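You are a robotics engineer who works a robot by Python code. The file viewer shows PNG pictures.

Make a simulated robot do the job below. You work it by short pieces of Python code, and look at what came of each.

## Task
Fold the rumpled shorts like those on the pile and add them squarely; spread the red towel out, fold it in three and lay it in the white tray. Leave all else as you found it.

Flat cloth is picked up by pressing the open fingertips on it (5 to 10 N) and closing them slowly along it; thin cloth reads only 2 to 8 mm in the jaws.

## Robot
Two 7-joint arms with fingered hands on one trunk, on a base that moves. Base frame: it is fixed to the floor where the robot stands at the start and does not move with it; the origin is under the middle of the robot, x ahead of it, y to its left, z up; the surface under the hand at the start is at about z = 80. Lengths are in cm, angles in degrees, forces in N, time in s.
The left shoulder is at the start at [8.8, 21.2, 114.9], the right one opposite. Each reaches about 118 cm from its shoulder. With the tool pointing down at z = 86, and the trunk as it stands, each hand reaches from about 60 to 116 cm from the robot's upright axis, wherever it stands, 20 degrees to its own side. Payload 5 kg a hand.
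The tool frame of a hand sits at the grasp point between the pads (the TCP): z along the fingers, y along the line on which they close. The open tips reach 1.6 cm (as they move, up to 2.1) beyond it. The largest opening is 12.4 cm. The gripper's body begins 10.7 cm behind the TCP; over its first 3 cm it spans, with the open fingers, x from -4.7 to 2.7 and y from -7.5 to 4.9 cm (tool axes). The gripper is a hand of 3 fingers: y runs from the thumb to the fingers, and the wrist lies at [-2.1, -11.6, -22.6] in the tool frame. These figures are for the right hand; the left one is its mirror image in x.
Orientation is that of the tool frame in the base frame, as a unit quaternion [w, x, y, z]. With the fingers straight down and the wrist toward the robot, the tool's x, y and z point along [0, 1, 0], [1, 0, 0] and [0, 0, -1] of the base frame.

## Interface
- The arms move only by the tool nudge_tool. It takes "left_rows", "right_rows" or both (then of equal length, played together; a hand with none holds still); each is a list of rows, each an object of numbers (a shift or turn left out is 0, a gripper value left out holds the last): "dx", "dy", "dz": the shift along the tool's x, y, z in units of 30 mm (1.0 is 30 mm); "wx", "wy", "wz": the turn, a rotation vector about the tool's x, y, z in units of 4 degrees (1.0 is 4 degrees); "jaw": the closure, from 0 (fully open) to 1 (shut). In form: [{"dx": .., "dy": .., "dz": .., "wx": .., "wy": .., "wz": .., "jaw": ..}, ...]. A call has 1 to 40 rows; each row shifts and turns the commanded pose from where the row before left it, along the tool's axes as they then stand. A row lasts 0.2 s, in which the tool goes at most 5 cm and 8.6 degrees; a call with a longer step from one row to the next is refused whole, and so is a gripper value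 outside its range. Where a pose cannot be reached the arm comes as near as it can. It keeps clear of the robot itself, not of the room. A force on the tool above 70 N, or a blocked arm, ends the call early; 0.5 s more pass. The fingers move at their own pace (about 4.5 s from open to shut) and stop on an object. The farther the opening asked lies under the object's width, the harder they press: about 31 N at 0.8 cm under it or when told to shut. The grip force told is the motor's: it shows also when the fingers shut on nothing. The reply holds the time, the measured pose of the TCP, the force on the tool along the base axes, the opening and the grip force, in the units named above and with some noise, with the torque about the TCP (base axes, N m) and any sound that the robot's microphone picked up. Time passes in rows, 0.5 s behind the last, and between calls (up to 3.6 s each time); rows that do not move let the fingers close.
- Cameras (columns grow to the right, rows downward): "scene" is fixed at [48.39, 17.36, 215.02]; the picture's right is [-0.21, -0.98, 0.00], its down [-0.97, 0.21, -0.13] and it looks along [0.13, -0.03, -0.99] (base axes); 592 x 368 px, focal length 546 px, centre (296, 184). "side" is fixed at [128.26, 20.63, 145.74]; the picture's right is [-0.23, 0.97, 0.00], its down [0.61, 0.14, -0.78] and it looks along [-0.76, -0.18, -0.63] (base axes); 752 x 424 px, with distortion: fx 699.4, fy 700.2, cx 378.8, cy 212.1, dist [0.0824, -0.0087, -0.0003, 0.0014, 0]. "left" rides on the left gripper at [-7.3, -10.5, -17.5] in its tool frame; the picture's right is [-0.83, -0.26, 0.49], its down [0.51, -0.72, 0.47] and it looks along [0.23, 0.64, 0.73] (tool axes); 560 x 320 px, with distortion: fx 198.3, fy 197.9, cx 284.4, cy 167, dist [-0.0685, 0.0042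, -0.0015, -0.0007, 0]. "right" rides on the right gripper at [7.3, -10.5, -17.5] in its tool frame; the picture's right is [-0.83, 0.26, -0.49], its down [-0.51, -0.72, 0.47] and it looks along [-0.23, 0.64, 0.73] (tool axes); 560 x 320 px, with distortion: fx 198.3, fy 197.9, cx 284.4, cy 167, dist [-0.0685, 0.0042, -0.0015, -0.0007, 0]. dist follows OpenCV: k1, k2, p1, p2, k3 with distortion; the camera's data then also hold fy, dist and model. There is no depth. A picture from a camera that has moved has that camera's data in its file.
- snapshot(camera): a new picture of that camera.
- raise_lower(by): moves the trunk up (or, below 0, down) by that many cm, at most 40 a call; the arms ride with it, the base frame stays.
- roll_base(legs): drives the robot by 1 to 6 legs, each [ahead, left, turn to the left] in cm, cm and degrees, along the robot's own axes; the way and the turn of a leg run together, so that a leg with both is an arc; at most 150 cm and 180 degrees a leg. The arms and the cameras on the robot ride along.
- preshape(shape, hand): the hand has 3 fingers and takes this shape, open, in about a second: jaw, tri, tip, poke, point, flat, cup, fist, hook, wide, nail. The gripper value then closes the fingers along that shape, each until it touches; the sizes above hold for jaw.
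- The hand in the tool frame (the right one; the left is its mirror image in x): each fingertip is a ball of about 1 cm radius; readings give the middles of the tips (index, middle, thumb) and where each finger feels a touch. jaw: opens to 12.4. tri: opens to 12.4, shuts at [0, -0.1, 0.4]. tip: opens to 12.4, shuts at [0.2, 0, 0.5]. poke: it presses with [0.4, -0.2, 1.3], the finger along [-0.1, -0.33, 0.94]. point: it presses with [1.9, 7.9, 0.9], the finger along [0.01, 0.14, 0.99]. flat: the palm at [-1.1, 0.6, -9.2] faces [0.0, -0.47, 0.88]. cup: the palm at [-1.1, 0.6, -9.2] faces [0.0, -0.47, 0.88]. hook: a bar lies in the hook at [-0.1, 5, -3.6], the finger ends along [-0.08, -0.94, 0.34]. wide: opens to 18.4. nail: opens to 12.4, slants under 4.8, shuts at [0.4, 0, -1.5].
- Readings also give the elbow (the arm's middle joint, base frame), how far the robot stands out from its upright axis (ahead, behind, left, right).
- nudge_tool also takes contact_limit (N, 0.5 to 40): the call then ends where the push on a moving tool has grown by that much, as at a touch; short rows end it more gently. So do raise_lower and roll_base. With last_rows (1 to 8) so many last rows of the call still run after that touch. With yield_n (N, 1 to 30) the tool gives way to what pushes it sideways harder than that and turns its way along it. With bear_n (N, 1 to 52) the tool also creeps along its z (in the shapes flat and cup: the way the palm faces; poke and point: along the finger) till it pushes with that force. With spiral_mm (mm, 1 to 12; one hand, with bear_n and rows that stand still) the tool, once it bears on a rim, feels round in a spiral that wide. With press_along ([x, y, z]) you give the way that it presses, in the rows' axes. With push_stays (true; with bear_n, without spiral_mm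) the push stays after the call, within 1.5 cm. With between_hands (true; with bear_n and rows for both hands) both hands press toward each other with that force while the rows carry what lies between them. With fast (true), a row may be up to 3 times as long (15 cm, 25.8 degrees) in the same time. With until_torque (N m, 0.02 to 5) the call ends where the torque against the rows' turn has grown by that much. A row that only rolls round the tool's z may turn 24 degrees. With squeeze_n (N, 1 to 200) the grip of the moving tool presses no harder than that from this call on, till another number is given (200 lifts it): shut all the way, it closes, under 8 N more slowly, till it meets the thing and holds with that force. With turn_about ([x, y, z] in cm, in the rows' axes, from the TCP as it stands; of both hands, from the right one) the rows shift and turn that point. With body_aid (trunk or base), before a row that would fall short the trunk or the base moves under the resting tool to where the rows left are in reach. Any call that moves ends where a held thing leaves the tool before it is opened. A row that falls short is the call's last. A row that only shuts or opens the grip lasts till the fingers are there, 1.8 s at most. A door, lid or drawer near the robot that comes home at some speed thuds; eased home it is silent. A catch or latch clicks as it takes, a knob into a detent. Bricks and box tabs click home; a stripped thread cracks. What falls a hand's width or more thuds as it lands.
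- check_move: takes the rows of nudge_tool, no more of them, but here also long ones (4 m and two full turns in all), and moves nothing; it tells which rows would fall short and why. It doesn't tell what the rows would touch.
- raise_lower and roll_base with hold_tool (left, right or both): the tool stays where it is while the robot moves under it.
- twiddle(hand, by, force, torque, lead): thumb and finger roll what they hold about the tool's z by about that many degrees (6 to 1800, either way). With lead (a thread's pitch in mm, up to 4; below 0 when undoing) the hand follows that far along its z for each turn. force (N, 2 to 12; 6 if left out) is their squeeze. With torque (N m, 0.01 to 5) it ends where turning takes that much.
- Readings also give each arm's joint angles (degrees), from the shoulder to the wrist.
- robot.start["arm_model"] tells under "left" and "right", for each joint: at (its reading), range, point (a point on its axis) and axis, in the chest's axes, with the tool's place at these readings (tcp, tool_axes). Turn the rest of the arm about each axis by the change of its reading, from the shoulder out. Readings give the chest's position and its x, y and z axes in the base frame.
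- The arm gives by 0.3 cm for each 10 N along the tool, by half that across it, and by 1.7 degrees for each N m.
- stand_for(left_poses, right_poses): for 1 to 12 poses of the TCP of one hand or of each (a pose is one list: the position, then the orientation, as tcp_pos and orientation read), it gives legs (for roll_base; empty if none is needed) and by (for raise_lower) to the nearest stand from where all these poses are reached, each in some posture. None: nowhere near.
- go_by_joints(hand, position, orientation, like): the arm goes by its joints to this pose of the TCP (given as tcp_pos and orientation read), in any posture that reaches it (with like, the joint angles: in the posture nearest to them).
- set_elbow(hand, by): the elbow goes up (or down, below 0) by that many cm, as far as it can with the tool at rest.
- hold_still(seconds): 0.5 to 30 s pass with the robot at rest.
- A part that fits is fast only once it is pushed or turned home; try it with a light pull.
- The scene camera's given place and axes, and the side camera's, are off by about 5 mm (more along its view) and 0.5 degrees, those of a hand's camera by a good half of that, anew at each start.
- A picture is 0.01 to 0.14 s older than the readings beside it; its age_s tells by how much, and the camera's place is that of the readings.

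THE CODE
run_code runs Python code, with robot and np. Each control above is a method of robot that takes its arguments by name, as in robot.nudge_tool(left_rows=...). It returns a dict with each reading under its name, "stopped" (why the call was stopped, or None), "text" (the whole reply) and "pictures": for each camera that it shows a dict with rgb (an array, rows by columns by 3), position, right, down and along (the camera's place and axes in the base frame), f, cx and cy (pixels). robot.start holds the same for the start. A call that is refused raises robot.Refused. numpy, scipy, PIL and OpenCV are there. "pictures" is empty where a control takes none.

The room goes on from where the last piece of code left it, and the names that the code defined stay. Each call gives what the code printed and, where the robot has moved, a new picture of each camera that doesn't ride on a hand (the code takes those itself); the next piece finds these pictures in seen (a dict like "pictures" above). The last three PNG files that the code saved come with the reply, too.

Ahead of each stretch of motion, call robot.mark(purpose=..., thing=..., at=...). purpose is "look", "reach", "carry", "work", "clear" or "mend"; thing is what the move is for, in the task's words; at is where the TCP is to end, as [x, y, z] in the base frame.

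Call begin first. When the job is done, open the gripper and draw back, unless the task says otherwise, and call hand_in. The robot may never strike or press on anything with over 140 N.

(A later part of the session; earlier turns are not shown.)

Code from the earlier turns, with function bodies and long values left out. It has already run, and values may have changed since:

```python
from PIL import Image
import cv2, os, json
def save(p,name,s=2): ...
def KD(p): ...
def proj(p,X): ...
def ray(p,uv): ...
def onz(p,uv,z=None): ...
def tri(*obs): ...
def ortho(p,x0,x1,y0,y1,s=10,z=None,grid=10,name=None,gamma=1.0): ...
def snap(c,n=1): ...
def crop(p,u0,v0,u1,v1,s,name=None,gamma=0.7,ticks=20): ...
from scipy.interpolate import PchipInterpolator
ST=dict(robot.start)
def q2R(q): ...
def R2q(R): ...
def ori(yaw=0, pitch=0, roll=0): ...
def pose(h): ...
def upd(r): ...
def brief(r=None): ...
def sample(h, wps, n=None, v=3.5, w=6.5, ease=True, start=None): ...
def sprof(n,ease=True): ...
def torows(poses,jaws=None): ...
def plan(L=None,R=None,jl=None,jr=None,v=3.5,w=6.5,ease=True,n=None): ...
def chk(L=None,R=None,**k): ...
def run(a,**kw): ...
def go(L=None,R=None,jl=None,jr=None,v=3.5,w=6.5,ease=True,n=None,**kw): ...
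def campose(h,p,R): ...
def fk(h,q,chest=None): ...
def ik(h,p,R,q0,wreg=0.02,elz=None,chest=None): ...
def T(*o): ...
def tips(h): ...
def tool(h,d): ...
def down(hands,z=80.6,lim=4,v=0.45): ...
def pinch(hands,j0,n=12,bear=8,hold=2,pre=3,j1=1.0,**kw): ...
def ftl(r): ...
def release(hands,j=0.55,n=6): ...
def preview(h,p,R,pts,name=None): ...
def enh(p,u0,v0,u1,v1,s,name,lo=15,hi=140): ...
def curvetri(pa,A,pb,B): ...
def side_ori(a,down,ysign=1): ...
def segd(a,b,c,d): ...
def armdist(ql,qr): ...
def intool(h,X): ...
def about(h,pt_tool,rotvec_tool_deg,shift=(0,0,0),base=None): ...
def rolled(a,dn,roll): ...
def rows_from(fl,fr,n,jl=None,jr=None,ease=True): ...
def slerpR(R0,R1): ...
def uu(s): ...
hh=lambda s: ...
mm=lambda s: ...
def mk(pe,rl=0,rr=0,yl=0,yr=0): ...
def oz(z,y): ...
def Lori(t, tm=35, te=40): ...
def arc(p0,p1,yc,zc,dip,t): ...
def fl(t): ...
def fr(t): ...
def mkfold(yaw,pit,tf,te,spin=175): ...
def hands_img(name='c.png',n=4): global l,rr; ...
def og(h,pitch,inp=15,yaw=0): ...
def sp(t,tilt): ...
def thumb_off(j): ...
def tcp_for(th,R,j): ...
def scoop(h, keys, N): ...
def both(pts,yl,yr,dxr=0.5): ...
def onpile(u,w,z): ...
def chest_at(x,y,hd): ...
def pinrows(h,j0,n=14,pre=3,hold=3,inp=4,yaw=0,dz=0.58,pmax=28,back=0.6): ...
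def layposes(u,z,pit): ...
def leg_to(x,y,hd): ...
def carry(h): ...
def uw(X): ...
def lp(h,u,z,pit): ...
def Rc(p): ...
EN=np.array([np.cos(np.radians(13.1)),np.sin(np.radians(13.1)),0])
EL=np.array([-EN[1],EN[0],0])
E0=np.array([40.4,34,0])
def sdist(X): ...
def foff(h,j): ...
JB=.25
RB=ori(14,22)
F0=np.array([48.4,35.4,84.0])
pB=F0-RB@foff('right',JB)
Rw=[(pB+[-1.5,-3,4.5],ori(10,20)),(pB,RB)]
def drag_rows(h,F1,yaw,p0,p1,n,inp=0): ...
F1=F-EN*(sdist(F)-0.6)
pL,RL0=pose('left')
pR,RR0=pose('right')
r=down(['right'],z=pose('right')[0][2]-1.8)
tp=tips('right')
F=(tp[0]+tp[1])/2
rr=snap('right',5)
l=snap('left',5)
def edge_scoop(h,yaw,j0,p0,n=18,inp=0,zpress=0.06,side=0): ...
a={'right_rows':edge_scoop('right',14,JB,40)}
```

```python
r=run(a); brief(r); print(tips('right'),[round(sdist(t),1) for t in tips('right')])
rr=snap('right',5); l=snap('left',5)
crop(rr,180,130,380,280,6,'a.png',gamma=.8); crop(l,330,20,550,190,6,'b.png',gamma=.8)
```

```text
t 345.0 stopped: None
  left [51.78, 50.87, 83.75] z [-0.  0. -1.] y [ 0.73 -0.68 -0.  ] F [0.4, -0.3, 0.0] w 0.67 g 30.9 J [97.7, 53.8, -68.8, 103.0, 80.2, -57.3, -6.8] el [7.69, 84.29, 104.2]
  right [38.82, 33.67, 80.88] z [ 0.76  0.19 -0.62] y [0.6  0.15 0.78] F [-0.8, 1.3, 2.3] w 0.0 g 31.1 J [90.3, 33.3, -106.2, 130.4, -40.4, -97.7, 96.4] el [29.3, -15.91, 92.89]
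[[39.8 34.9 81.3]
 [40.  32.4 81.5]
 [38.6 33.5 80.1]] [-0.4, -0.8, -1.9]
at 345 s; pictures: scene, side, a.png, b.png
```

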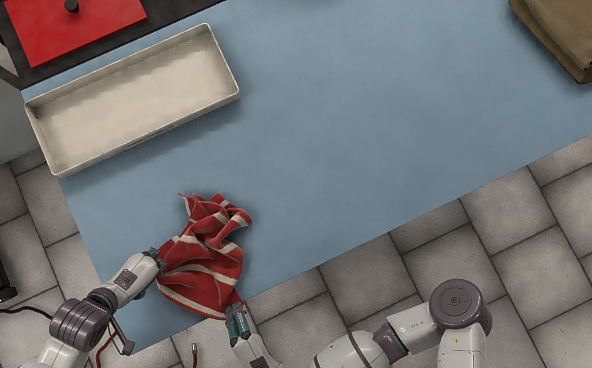

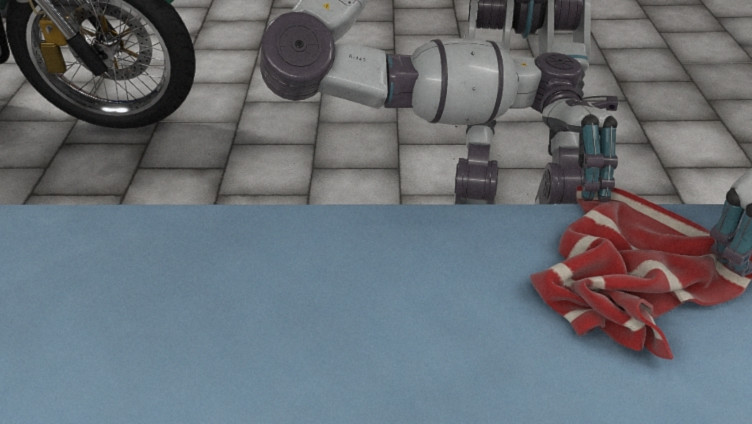

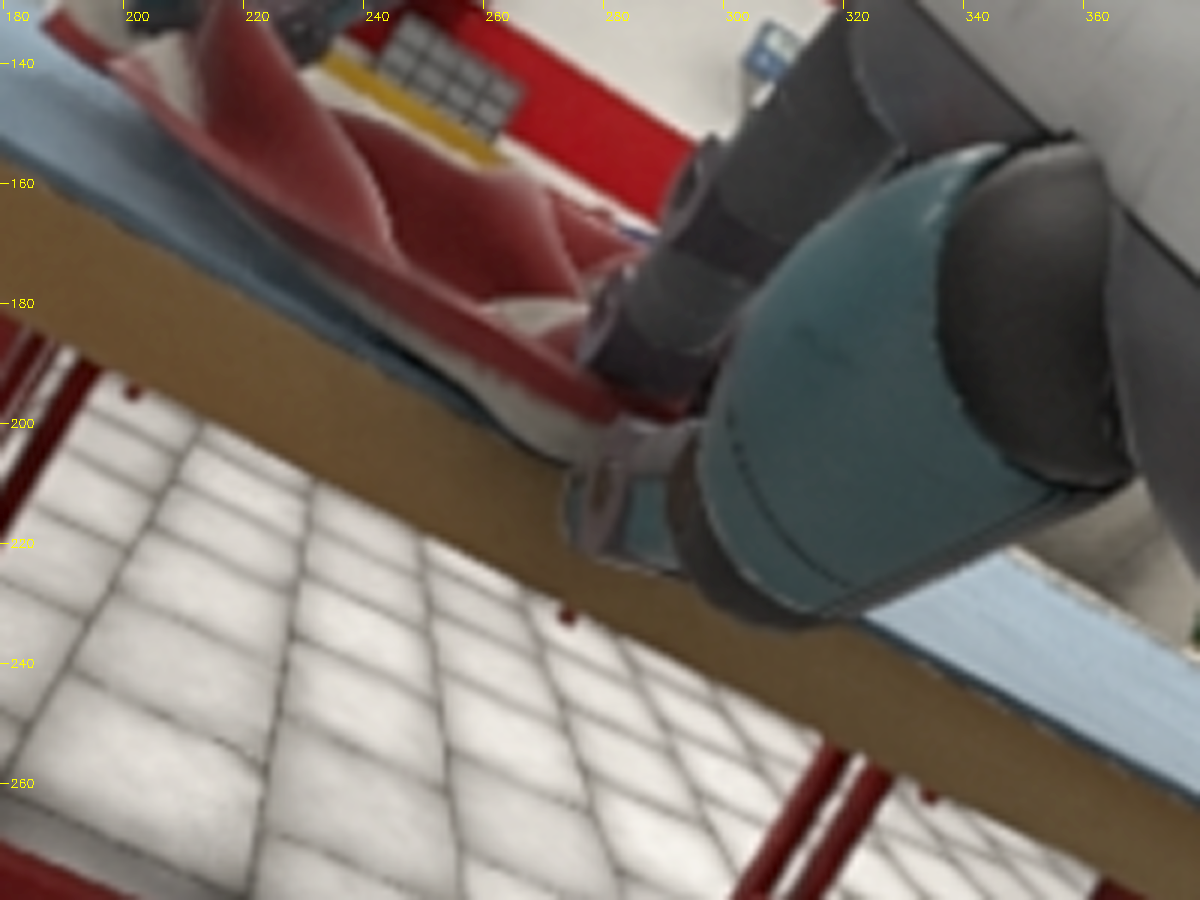

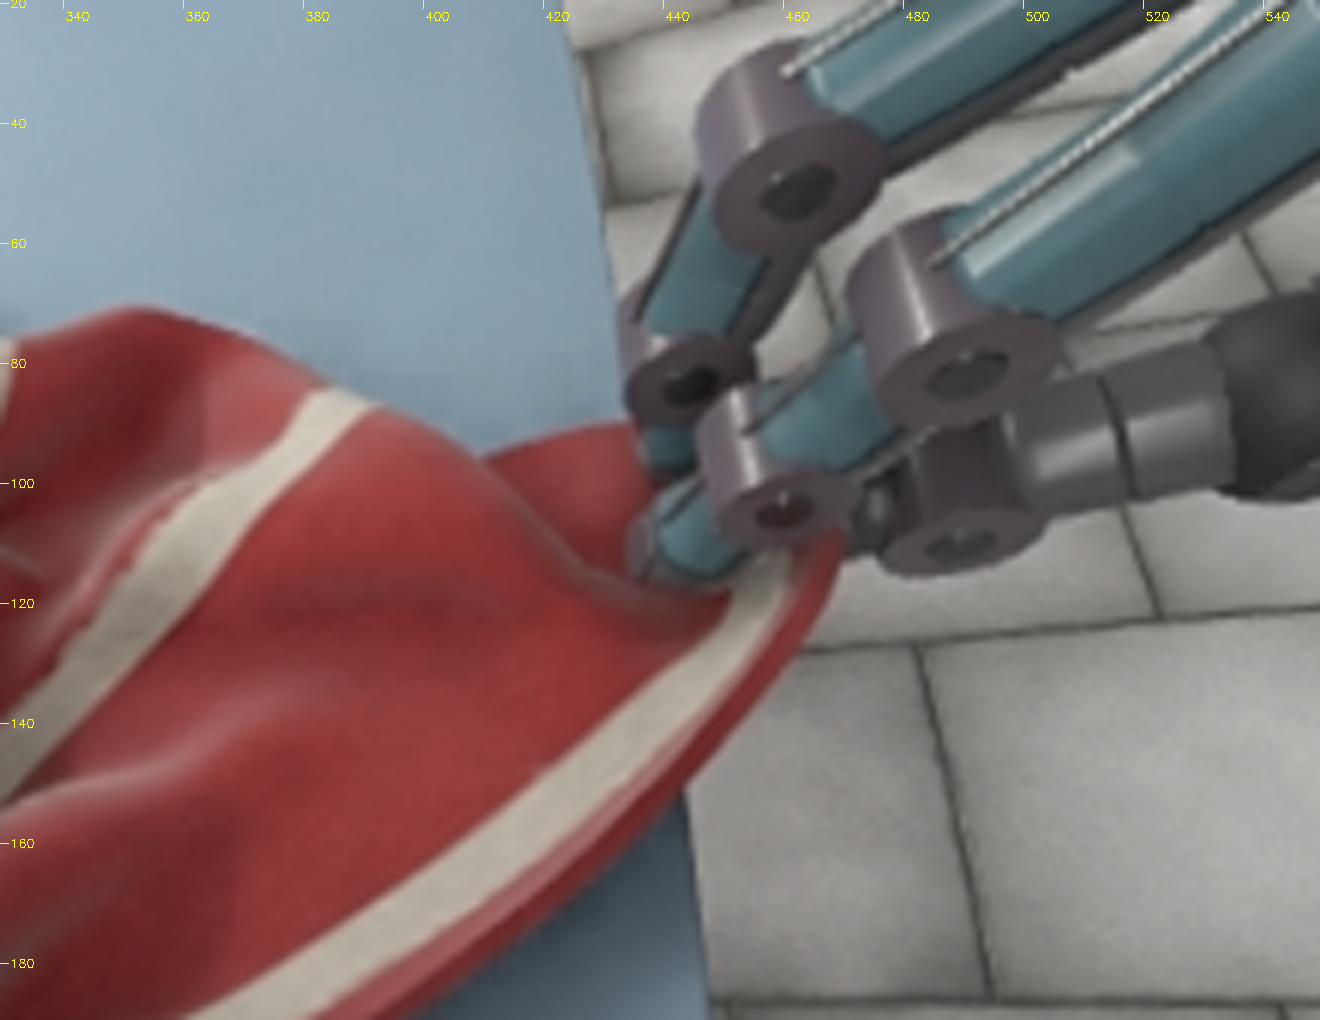

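```python
pL,RL0=pose('left'); pR,RR0=pose('right')
m0=(pL+pR)/2; v0=pL-pR; d0=np.hypot(v0[0],v0[1]); y0=np.degrees(np.arctan2(v0[1],v0[0]))-90; print(m0,d0,y0)
HD=8.7
def lift(h):
    def f(t):
        t=float(np.clip(t,0,1)); e=min(1,t*1.5); e=e*e*(3-2*e)
        m=m0+np.array([20*np.sin(t*np.pi/2),-4*t,(127.5-m0[2])*t]); y=y0+(HD-y0)*e; dist=d0+(22.6-d0)*e; dz=v0[2]+(-6.5-v0[2])*e
        lat=np.array([-np.sin(np.radians(y)),np.cos(np.radians(y)),0]); v=lat*dist+[0,0,dz]
        if h=='left': return m+v/2, ori(-43+(HD-3+43)*e,15*e)
        return m-v/2, ori(14+(HD-14)*e,52-27*e)
    return f
a=rows_from(lift('left'),lift('right'),24)
r=robot.check_move(**a); print(r['text'][:500])
if 'every row' in r['text']:
    robot.mark(purpose='work',thing='red towel',at=[65,38,127])
    r=run(a); brief(r)
    hands_img(n=3); d=snap('side',3); s=snap('scene',3); save(d,'b.png',2)
```

```text
[45.3   42.27  82.315] 21.5360534917612 -36.997599766136595
max step 3.27 max turn 5.11
every row is in reach
left fingertips at the last pose, as now bent (base frame): [[65.3, 48.8, 124.1], [64.7, 51.1, 124.2], [62.9, 49.3, 123.8]]
right fingertips at the last pose, as now bent (base frame): [[68.0, 28.1, 130.5], [68.2, 25.8, 130.9], [66.6, 26.9, 130.1]]
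t 350.4 stopped: None
  left [63.7, 49.45, 124.28] z [ 0.26  0.02 -0.97] y [0.96 0.09 0.26] F [1.2, -3.1, 0.7] w 0.7 g 30.7 J [126.1, 37.9, -59.8, 94.4, 55.3, -87.1, 44.8] el [20.0, 76.41, 119.5]
  right [66.98, 27.19, 130.71] z [ 0.42  0.07 -0.91] y [0.9  0.13 0.42] F [-0.5, 3.2, -1.5] w 0.0 g 31.5 J [134.9, 33.2, -68.1, 95.6, 49.2, -85.1, 56.2] el [35.0, -15.12, 125.51]
at 354 s; pictures: scene, side, c.png, b.png
```

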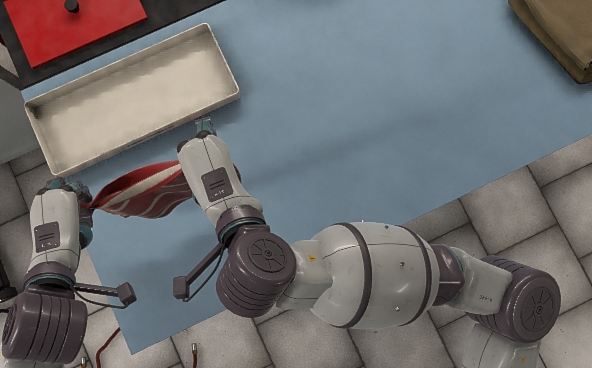

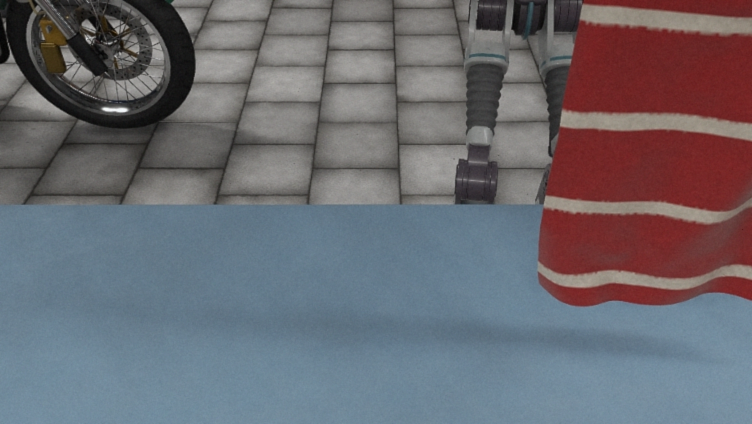

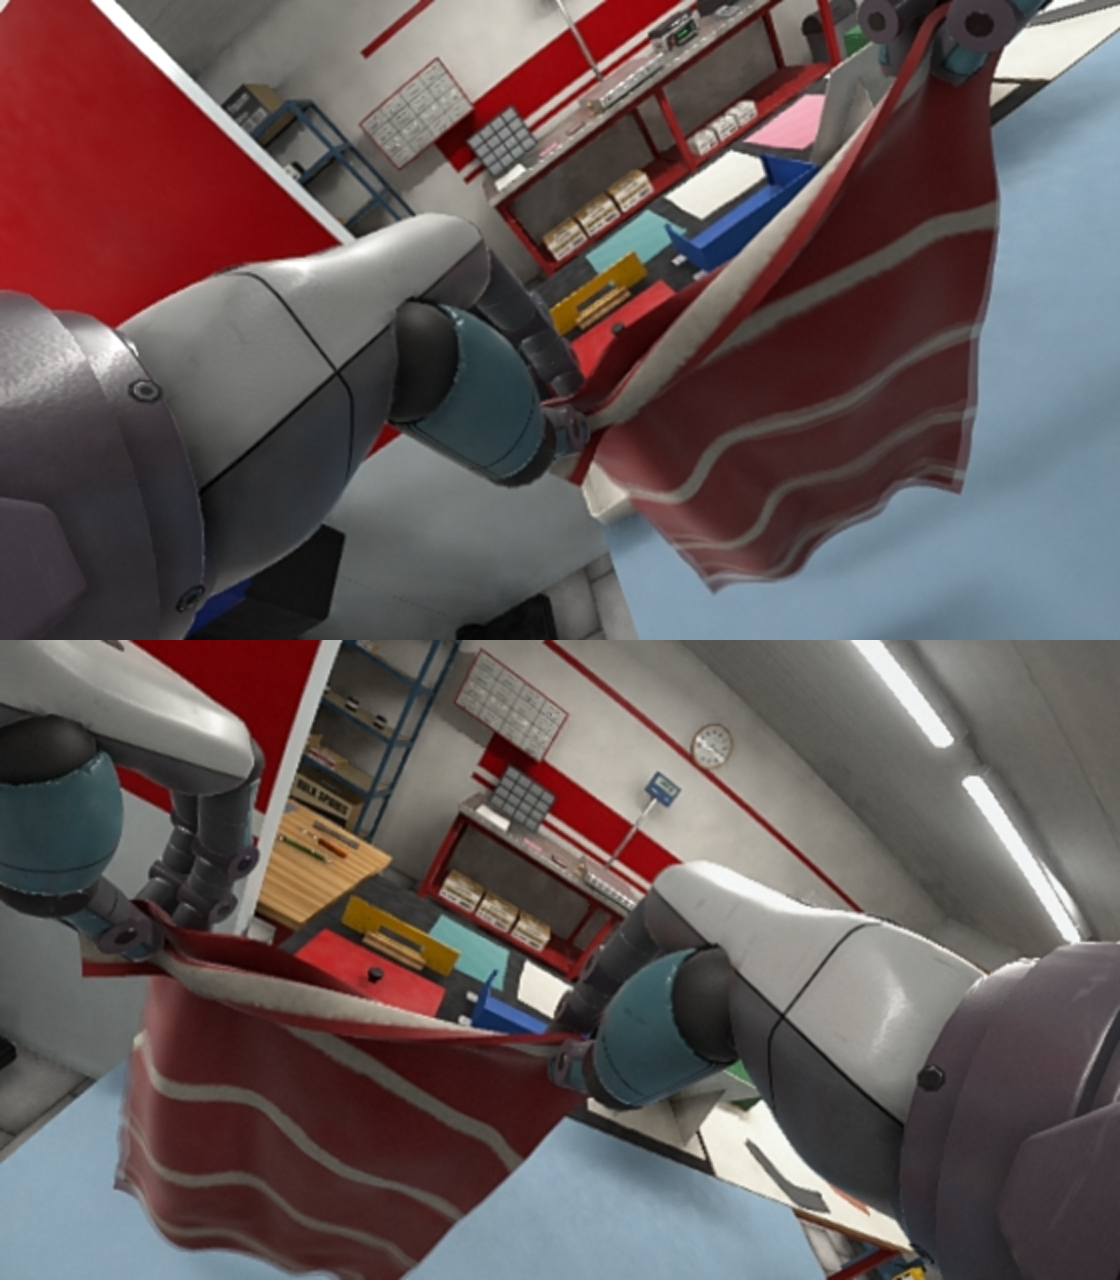

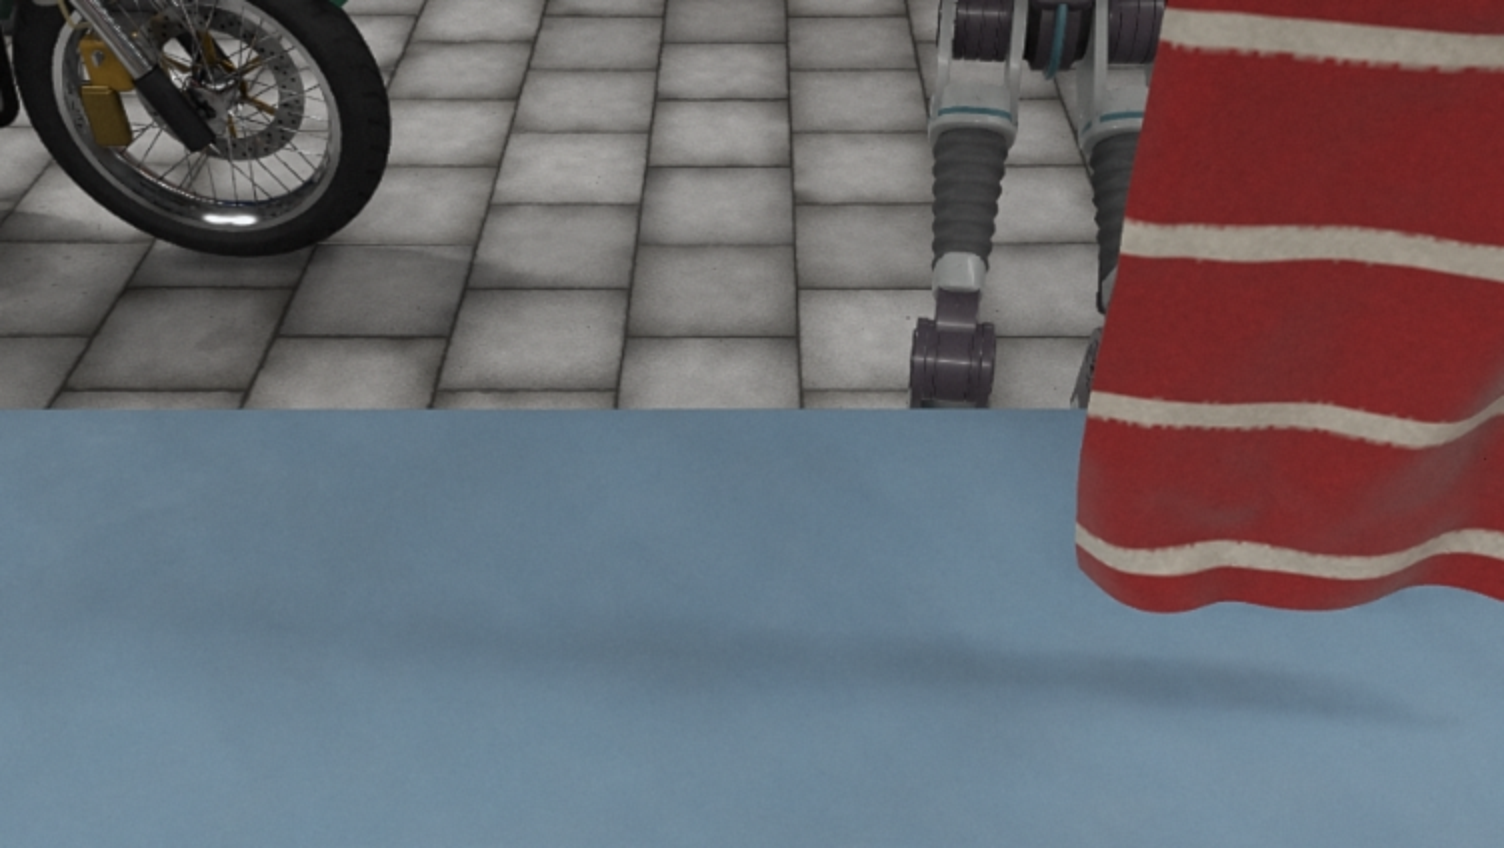

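```python
import inspect
sc=robot.snapshot(camera='scene'); sd=robot.snapshot(camera='side')
print(sc['text'][:1500])
```

```text
taken
at 354 s; pictures: none, as the robot has not moved
```

```python
sc=snap('scene',4); sd=snap('side',4)
Image.fromarray(cv2.resize(sc['rgb'],None,fx=2,fy=2,interpolation=cv2.INTER_CUBIC)).save('a.png')
Image.fromarray(cv2.resize(sd['rgb'],None,fx=2,fy=2,interpolation=cv2.INTER_CUBIC)).save('b.png')
hands_img('c.png')
brief(); print({k:v for k,v in ST.items() if k not in('text',)})
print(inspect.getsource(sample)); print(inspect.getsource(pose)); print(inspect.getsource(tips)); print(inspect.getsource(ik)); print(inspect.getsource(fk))
```

```text
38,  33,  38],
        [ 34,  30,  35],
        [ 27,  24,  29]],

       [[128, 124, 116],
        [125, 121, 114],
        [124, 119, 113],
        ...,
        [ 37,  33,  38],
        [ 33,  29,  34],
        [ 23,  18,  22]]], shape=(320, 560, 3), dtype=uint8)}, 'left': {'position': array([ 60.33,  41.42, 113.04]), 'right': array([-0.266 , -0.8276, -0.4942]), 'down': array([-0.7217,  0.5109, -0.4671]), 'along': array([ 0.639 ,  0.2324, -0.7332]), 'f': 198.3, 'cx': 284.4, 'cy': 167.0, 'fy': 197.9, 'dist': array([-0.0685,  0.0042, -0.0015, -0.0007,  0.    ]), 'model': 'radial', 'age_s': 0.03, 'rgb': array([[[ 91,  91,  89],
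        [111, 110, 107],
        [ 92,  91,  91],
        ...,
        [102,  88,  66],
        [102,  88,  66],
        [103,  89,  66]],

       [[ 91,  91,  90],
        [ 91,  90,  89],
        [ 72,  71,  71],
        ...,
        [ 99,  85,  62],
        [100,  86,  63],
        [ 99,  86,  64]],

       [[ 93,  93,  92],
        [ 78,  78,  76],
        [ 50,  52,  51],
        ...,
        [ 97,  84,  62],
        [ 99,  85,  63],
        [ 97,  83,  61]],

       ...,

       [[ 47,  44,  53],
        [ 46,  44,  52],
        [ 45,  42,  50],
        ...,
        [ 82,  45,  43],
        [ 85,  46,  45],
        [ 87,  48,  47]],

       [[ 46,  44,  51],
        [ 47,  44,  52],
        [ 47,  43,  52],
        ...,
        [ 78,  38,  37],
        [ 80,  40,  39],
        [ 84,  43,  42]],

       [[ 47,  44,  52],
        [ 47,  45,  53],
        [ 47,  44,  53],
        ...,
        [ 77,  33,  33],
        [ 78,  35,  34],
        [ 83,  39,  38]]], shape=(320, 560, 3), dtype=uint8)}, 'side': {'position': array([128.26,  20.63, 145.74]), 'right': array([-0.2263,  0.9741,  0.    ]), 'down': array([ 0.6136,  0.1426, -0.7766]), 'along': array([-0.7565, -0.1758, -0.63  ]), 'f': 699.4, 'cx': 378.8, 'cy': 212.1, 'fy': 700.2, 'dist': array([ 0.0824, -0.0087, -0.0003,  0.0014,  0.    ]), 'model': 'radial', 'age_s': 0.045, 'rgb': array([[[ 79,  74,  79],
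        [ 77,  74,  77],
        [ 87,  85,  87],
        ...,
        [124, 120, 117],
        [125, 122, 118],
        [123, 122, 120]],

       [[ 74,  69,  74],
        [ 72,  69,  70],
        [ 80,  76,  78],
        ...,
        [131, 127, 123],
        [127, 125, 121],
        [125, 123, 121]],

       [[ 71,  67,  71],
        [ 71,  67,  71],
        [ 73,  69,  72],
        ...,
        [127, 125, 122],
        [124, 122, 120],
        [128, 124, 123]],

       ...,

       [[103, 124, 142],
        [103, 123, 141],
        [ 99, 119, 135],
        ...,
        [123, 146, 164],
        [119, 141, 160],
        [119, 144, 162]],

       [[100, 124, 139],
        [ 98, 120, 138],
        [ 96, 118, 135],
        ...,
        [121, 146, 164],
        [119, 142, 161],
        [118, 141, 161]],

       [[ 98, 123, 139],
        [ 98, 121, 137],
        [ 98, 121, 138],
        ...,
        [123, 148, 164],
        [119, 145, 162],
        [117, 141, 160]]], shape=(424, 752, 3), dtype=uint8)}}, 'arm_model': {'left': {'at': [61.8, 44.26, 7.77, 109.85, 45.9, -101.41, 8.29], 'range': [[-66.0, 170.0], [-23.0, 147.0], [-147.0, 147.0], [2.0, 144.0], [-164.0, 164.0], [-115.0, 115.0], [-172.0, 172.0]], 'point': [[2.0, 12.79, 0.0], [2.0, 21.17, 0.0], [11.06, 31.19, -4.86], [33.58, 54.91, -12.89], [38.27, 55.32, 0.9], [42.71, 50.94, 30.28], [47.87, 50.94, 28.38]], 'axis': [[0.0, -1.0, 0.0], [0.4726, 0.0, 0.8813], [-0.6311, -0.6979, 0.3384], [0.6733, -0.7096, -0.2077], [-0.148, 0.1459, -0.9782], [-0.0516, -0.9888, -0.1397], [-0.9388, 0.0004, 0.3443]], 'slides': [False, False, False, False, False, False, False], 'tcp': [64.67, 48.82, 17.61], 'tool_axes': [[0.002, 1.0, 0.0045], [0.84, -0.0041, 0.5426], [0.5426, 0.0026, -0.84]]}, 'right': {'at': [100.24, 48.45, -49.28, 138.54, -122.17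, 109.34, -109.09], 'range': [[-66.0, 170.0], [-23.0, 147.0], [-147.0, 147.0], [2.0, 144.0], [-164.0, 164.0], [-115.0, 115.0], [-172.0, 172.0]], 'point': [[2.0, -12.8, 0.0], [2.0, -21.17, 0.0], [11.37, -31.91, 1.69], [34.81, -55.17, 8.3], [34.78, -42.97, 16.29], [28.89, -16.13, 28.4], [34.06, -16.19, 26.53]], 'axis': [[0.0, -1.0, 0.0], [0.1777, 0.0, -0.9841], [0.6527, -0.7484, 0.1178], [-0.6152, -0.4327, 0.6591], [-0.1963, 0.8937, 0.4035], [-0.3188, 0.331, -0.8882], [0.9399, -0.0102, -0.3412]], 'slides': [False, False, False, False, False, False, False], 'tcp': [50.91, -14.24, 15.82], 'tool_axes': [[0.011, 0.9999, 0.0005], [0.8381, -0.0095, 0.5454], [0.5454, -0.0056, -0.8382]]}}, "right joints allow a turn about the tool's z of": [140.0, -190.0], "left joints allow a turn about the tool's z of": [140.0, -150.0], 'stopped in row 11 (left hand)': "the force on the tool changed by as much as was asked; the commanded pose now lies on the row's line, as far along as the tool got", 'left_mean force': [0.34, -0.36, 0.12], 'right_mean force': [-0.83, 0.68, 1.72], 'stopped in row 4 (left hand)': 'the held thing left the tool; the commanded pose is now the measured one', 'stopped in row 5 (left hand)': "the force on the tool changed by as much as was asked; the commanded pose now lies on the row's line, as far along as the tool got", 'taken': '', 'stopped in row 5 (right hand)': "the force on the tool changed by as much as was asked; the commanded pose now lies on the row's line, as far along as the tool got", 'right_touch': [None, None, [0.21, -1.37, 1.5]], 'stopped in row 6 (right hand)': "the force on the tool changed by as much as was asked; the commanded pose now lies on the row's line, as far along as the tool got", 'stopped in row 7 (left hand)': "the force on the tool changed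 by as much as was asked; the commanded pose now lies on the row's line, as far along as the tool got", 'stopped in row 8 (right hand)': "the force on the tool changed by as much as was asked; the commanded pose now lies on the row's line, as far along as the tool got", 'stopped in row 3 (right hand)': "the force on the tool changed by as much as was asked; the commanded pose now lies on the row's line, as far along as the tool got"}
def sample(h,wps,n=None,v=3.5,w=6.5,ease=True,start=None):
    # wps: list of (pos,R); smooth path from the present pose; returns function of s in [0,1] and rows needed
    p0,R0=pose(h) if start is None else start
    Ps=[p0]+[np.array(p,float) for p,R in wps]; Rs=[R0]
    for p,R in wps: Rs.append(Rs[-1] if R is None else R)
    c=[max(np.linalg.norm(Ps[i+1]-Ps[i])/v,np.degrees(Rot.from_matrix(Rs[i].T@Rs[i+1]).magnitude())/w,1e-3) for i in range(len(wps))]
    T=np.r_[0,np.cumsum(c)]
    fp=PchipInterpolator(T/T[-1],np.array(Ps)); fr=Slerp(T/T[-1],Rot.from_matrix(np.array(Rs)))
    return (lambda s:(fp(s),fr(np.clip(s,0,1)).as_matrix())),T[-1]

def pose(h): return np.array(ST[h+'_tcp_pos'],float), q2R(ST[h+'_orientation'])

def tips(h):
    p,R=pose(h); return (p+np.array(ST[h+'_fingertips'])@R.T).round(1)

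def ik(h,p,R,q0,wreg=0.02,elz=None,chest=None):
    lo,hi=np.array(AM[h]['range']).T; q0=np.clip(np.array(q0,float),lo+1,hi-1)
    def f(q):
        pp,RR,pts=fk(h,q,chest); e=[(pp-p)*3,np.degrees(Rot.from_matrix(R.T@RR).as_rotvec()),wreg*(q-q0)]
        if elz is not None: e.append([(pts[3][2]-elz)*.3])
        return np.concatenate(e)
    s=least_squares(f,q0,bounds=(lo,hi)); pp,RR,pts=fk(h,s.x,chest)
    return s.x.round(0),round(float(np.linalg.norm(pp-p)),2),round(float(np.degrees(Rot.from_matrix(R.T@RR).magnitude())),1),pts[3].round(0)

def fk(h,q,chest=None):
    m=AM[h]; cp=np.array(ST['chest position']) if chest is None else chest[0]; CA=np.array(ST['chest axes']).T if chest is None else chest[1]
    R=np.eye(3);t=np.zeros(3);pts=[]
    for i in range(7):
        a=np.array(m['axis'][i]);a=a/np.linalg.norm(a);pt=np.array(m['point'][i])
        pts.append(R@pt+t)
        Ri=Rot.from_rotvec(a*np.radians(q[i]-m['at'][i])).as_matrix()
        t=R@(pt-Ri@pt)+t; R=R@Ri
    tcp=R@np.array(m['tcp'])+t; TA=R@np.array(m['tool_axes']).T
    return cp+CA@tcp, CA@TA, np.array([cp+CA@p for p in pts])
at 354 s; pictures: a.png, b.png, c.png
```

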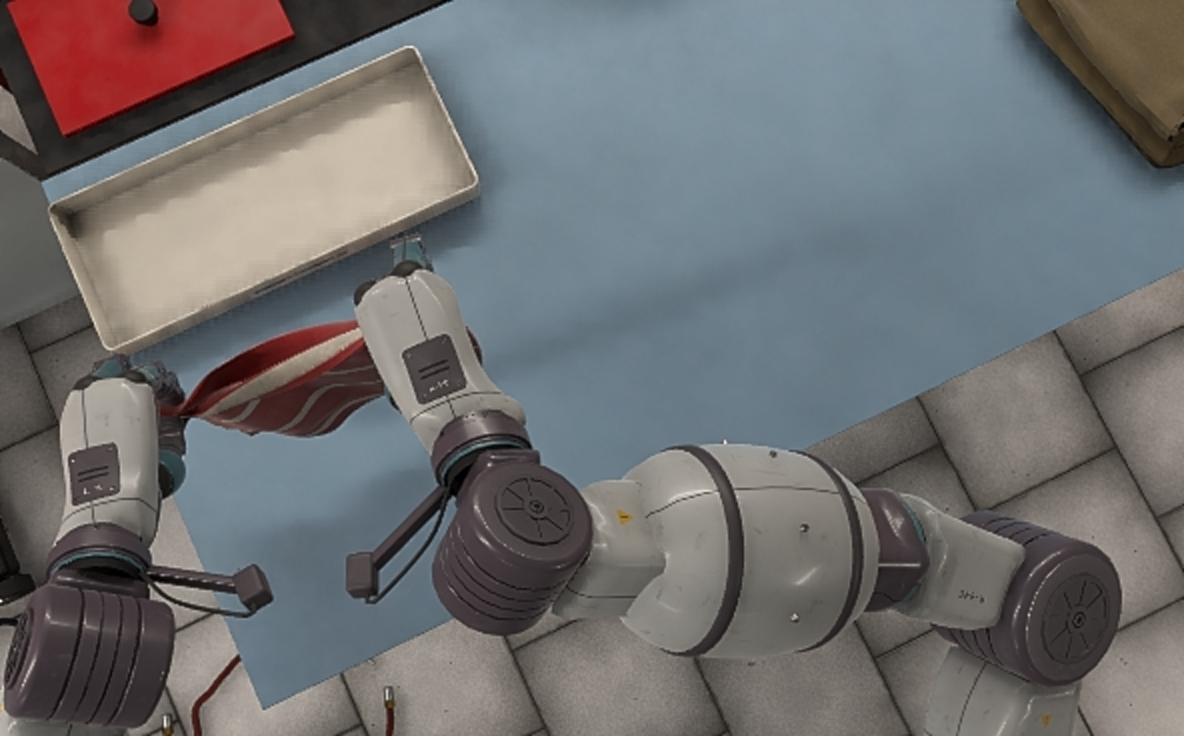

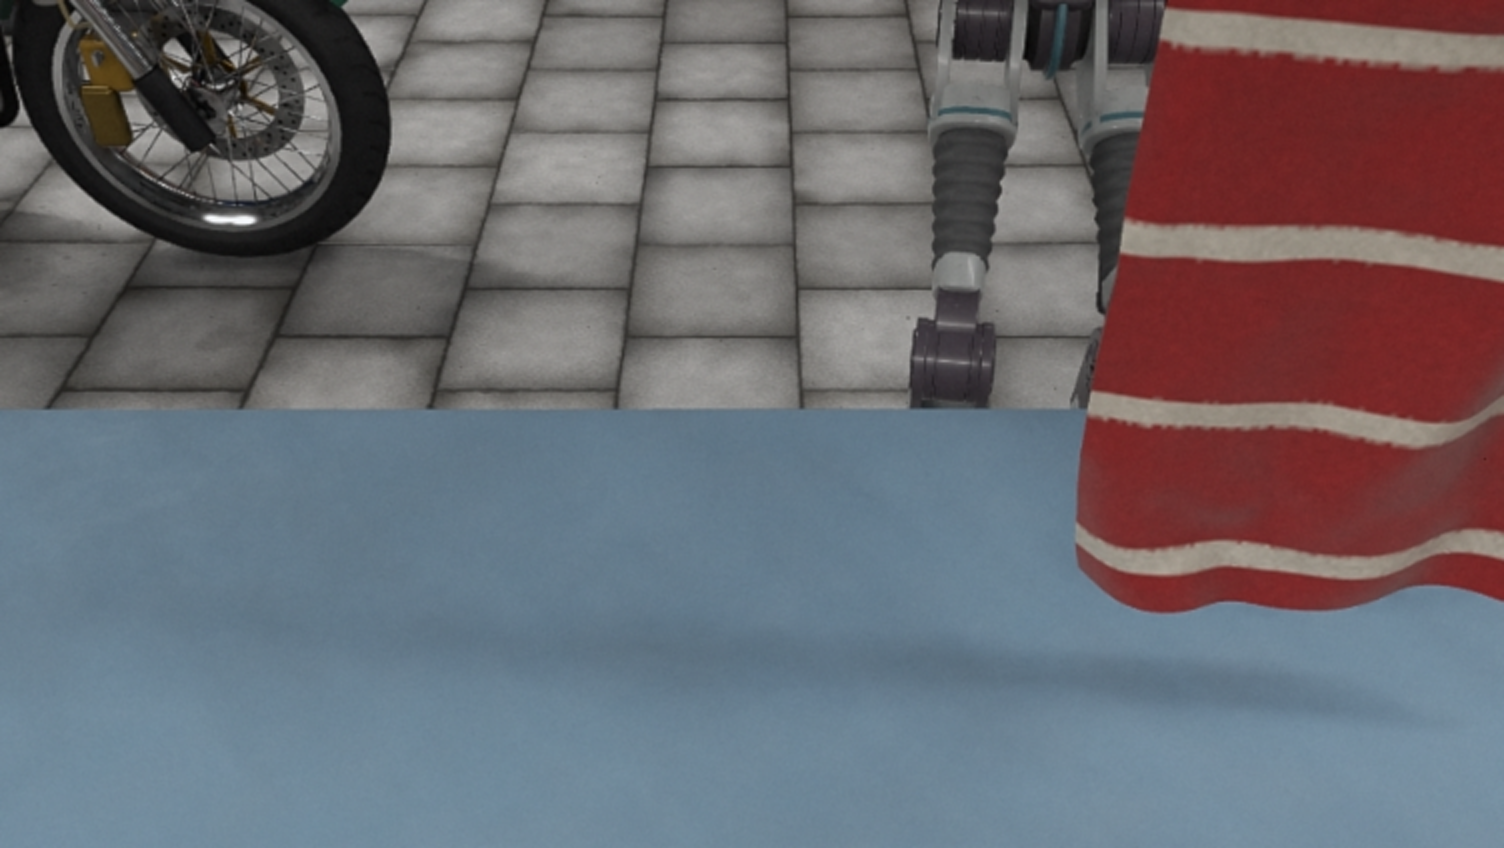

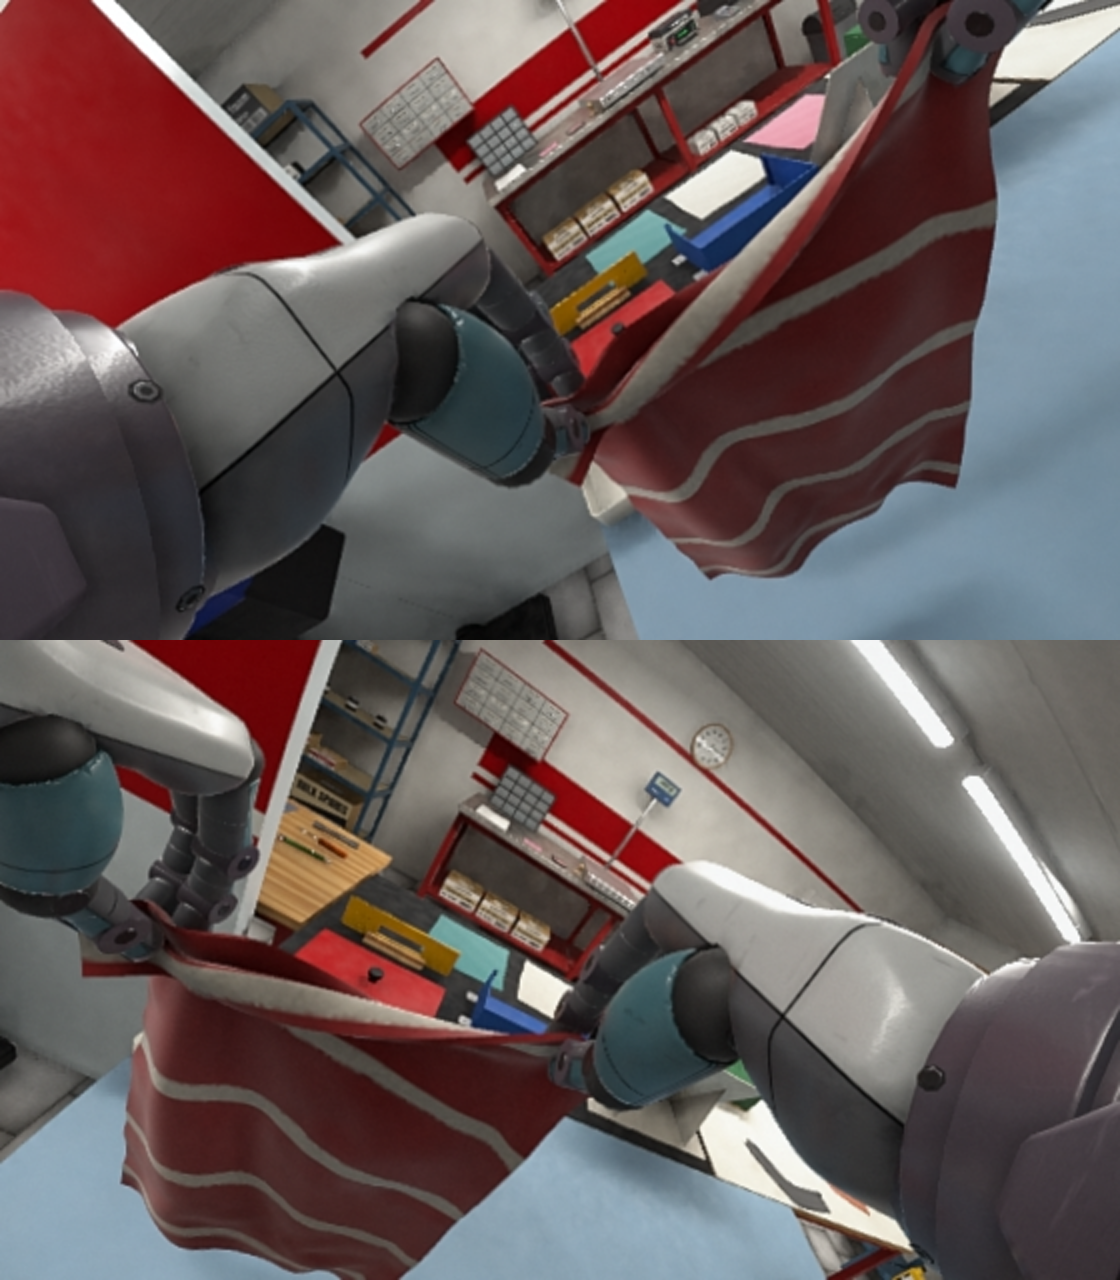

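```python
def TC(s,l_,z): return np.r_[np.array(E0[:2])+s*np.array(EN[:2])+l_*np.array(EL[:2]),z]
def SL(X):
    X=np.array(X,float); d=X[...,:2]-np.array(E0[:2]); return np.stack([d@np.array(EN[:2]),d@np.array(EL[:2]),X[...,2]],-1).round(1)
print('BL',T((l,(355,288.5)),(rr,(61,271.5))))
print('BR',T((l,(478.5,243.5)),(sd,(539,281))))
# stripes on right edge
for a,b in [((479,237),(538,266)),((482.5,203.5),(544,201)),((486.5,164),(562,118)),((497,107),(581,12))]:
    print(T((l,a),(sd,b)))
for h in ['left','right']: print(h,SL(pose(h)[0]))
for bl,bs in [(-25,-57),(-32,-57),(-38,-57),(-38,-60)]:
    b=TC(bs,bl,0); ch=chest_at(b[0],b[1],13.1); print('base',b.round(1))
    for h,lat in (('left',-30.5),('right',-53)):
        q=ST[h+'_joint angles']
        for s,z,p in [(50,124 if h=='left' else 130,25),(30,105,25),(5,82,25),(0,82,62),(14,96,35),(28,82,15),(44,83,15)]:
            o=ik(h,TC(s,lat,z),ori(13.1,p),q,chest=ch); q=o[0]; print('  ',h,s,z,p,o)
```

```text
BL (array([65.6, 52.8, 89.4]), array([0.35, 0.35]))
BR (array([66.7, 25.8, 87.5]), array([0.25, 0.25]))
(array([66.9, 25.5, 90. ]), array([0.41, 0.41]))
(array([ 68.1,  24.7, 100.2]), array([0.38, 0.38]))
(array([ 68.1,  24.8, 110.3]), array([0.27, 0.27]))
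(array([ 67.3,  24.7, 120.3]), array([0.31, 0.31]))
left [ 26.2   9.8 124.3]
right [ 24.3 -12.7 130.7]
base [-9.5 -3.3  0. ]
   left 50 124 25 (array([131.,   7., -69.,  53.,  39., -67.,  46.]), 0.01, 0.0, array([ 40.,  33., 123.]))
   left 30 105 25 (array([115.,  24., -74., 102.,  26., -85.,  71.]), 0.01, 0.0, array([ 34.,  45., 110.]))
   left 5 82 25 (array([  95.,   28.,  -90.,  131.,    0., -103.,   90.]), 0.0, 0.0, array([28., 47., 95.]))
   left 0 82 62 (array([  93.,   23., -115.,  128.,  -51., -115.,   95.]), 0.0, 0.0, array([28., 44., 91.]))
   left 14 96 35 (array([ 105.,   28.,  -82.,  127.,    3., -100.,   84.]), 0.0, 0.0, array([ 31.,  48., 102.]))
   left 28 82 15 (array([100.,  24., -79.,  98.,  20., -78.,  75.]), 0.0, 0.0, array([32., 45., 99.]))
   left 44 83 15 (array([105.,  14., -77.,  68.,  26., -62.,  63.]), 0.01, 0.0, array([ 37.,  38., 102.]))
   right 50 130 25 (array([133.,  31., -66.,  57.,  56., -62.,  24.]), 0.01, 0.0, array([ 49., -34., 124.]))
   right 30 105 25 (array([111.,  59., -68., 109.,  39., -63.,  56.]), 0.01, 0.0, array([ 39., -54., 111.]))
   right 5 82 25 (array([ 86.,  78., -81., 139.,   1., -61.,  88.]), 0.01, 0.1, array([ 25., -64., 108.]))
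   right 0 82 62 (array([ 70.,  76., -93., 136., -67., -78., 118.]), 0.01, 0.1, array([ 23., -64., 103.]))
   right 14 96 35 (array([101.,  75., -78., 136.,   9., -61.,  83.]), 0.01, 0.1, array([ 28., -63., 110.]))
   right 28 82 15 (array([103.,  58., -83., 105.,  32., -53.,  66.]), 0.0, 0.0, array([ 39., -53., 106.]))
   right 44 83 15 (array([108.,  43., -83.,  76.,  43., -44.,  51.]), 0.01, 0.0, array([ 46., -43., 106.]))
base [ -7.9 -10.1   0. ]
   left 50 124 25 (array([129.,  14., -67.,  59.,  40., -67.,  44.]), 0.01, 0.0, array([ 40.,  31., 122.]))
   left 30 105 25 (array([112.,  31., -71., 106.,  27., -83.,  68.]), 0.01, 0.0, array([ 32.,  44., 109.]))
   left 5 82 25 (array([ 91.,  38., -86., 135.,  -2., -97.,  87.]), 0.0, 0.0, array([23., 46., 94.]))
   left 0 82 62 (array([  84.,   36., -107.,  132.,  -58., -105.,   93.]), 0.0, 0.0, array([21., 44., 89.]))
   left 14 96 35 (array([101.,  37., -78., 132.,   3., -95.,  81.]), 0.0, 0.0, array([ 27.,  47., 101.]))
   left 28 82 15 (array([ 98.,  31., -76., 102.,  21., -76.,  72.]), 0.0, 0.0, array([29., 43., 98.]))
   left 44 83 15 (array([104.,  21., -75.,  73.,  27., -61.,  60.]), 0.0, 0.0, array([ 35.,  36., 101.]))
   right 50 130 25 (array([134.,  27., -67.,  58.,  53., -64.,  30.]), 0.01, 0.0, array([ 52., -37., 125.]))
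   right 30 105 25 (array([112.,  52., -69., 110.,  36., -68.,  61.]), 0.01, 0.0, array([ 44., -56., 110.]))
   right 5 82 25 (array([ 86.,  68., -81., 141.,   0., -72.,  86.]), 0.01, 0.0, array([ 32., -67., 103.]))
   right 0 82 62 (array([ 71.,  67., -93., 137., -65., -83., 108.]), 0.01, 0.0, array([ 28., -67.,  98.]))
   right 14 96 35 (array([101.,  66., -78., 137.,   8., -71.,  82.]), 0.01, 0.1, array([ 36., -65., 108.]))
   right 28 82 15 (array([102.,  52., -81., 106.,  28., -60.,  69.]), 0.0, 0.0, array([ 43., -56., 104.]))
   right 44 83 15 (array([107.,  38., -81.,  77.,  38., -49.,  55.]), 0.0, 0.0, array([ 49., -46., 105.]))
base [ -6.5 -15.9   0. ]
   left 50 124 25 (array([128.,  19., -66.,  62.,  42., -67.,  41.]), 0.01, 0.0, array([ 39.,  29., 121.]))
   left 30 105 25 (array([111.,  38., -68., 109.,  29., -80.,  65.]), 0.01, 0.0, array([ 30.,  42., 108.]))
   left 5 82 25 (array([ 87.,  47., -82., 139.,  -2., -91.,  85.]), 0.0, 0.0, array([18., 45., 95.]))
   left 0 82 62 (array([  77.,   46., -100.,  135.,  -62.,  -96.,   95.]), 0.0, 0.0, array([14., 44., 89.]))
   left 14 96 35 (array([ 99.,  46., -76., 135.,   4., -89.,  80.]), 0.01, 0.0, array([ 22.,  45., 102.]))
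   left 28 82 15 (array([ 98.,  38., -75., 104.,  23., -72.,  70.]), 0.0, 0.0, array([27., 41., 99.]))
   left 44 83 15 (array([103.,  26., -74.,  75.,  29., -58.,  58.]), 0.0, 0.0, array([ 34.,  34., 101.]))
   right 50 130 25 (array([134.,  23., -69.,  58.,  51., -65.,  35.]), 0.01, 0.0, array([ 53., -40., 126.]))
   right 30 105 25 (array([114.,  47., -72., 110.,  33., -73.,  64.]), 0.01, 0.0, array([ 48., -58., 111.]))
   right 5 82 25 (array([ 89.,  59., -84., 141.,  -0., -81.,  87.]), 0.0, 0.0, array([ 38., -67., 100.]))
   right 0 82 62 (array([ 75.,  58., -98., 137., -63., -89., 102.]), 0.01, 0.0, array([ 34., -68.,  94.]))
   right 14 96 35 (array([102.,  57., -79., 137.,   7., -79.,  83.]), 0.01, 0.1, array([ 42., -66., 106.]))
   right 28 82 15 (array([102.,  46., -81., 106.,  26., -65.,  71.]), 0.0, 0.0, array([ 47., -58., 103.]))
   right 44 83 15 (array([107.,  33., -80.,  77.,  35., -53.,  58.]), 0.0, 0.0, array([ 51., -48., 104.]))
base [ -9.4 -16.6   0. ]
   left 50 124 25 (array([129.,  16., -66.,  53.,  43., -63.,  38.]), 0.01, 0.0, array([ 37.,  26., 122.]))
   left 30 105 25 (array([111.,  36., -68., 104.,  29., -77.,  63.]), 0.01, 0.0, array([ 28.,  40., 108.]))
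   left 5 82 25 (array([ 88.,  46., -80., 135.,  -0., -88.,  83.]), 0.0, 0.0, array([16., 44., 95.]))
   left 0 82 62 (array([ 78.,  46., -97., 133., -59., -93.,  96.]), 0.0, 0.0, array([11., 43., 90.]))
   left 14 96 35 (array([100.,  45., -75., 131.,   5., -86.,  79.]), 0.01, 0.0, array([ 20.,  44., 102.]))
   left 28 82 15 (array([ 98.,  36., -75., 100.,  24., -70.,  68.]), 0.0, 0.0, array([25., 39., 99.]))
   left 44 83 15 (array([104.,  23., -74.,  68.,  31., -55.,  55.]), 0.01, 0.0, array([ 33.,  31., 102.]))
   right 50 130 25 (array([135.,  19., -68.,  49.,  52., -62.,  30.]), 0.01, 0.0, array([ 50., -37., 126.]))
   right 30 105 25 (array([113.,  44., -70., 105.,  33., -71.,  62.]), 0.01, 0.0, array([ 46., -57., 110.]))
   right 5 82 25 (array([ 88.,  58., -81., 137.,   2., -79.,  85.]), 0.0, 0.0, array([ 36., -67., 100.]))
   right 0 82 62 (array([ 75.,  57., -94., 135., -61., -86., 102.]), 0.0, 0.0, array([ 31., -68.,  94.]))
   right 14 96 35 (array([102.,  56., -77., 133.,   7., -77.,  81.]), 0.01, 0.1, array([ 40., -66., 105.]))
   right 28 82 15 (array([101.,  44., -79., 101.,  27., -63.,  68.]), 0.0, 0.0, array([ 44., -57., 103.]))
   right 44 83 15 (array([106.,  30., -78.,  70.,  36., -51.,  54.]), 0.01, 0.0, array([ 49., -46., 104.]))
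at 354 s; pictures: none, as the robot has not moved
```

```python
print('bike wheel',onz(sd,(115,127),0), SL(onz(sd,(115,127),0)))
print([ (k,v) for k,v in ST.items() if 'stand' in k or 'robot' in k])
b=TC(-58,-41,0); leg=leg_to(b[0],b[1],13.1); print(b,leg)
```

```text
bike wheel [ -74.24325838 -130.44691754    0.        ] [-148.9 -134.2    0. ]
[('robot x, y, heading', [-20.42, 21.44, 8.7]), ('stands out', [93.0, 28.0, 58.0, 54.0])]
[ -6.7979025  -19.07879049   0.        ] [5.715823106413694, -42.37406749935786, 4.4]
at 354 s; pictures: none, as the robot has not moved
```

```python
robot.mark(purpose='carry',thing='red towel',at=[79,-6,128])
r=upd(robot.roll_base(legs=[leg])); brief(r); print(ST['robot x, y, heading'])
for h in ['left','right']: print(h,SL(pose(h)[0]))
hands_img('c.png')
```

```text
t 358.4 stopped: None
  left [74.57, 15.86, 124.34] z [ 0.25  0.04 -0.97] y [0.95 0.18 0.26] F [0.9, -3.5, 1.0] w 0.7 g 31.0 J [126.1, 37.9, -59.8, 94.4, 55.3, -87.1, 44.8] el [28.71, 39.01, 119.49]
  right [79.75, -6.01, 130.72] z [ 0.41  0.1  -0.91] y [0.88 0.21 0.42] F [-1.1, 3.0, -1.4] w 0.0 g 31.0 J [134.9, 33.1, -68.1, 95.6, 49.2, -85.1, 56.3] el [51.5, -50.8, 125.49]
[-6.93, -18.87, 13.7]
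left [ 29.2 -25.4 124.3]
right [ 29.3 -47.9 130.7]
at 360 s; pictures: scene, side, c.png
```

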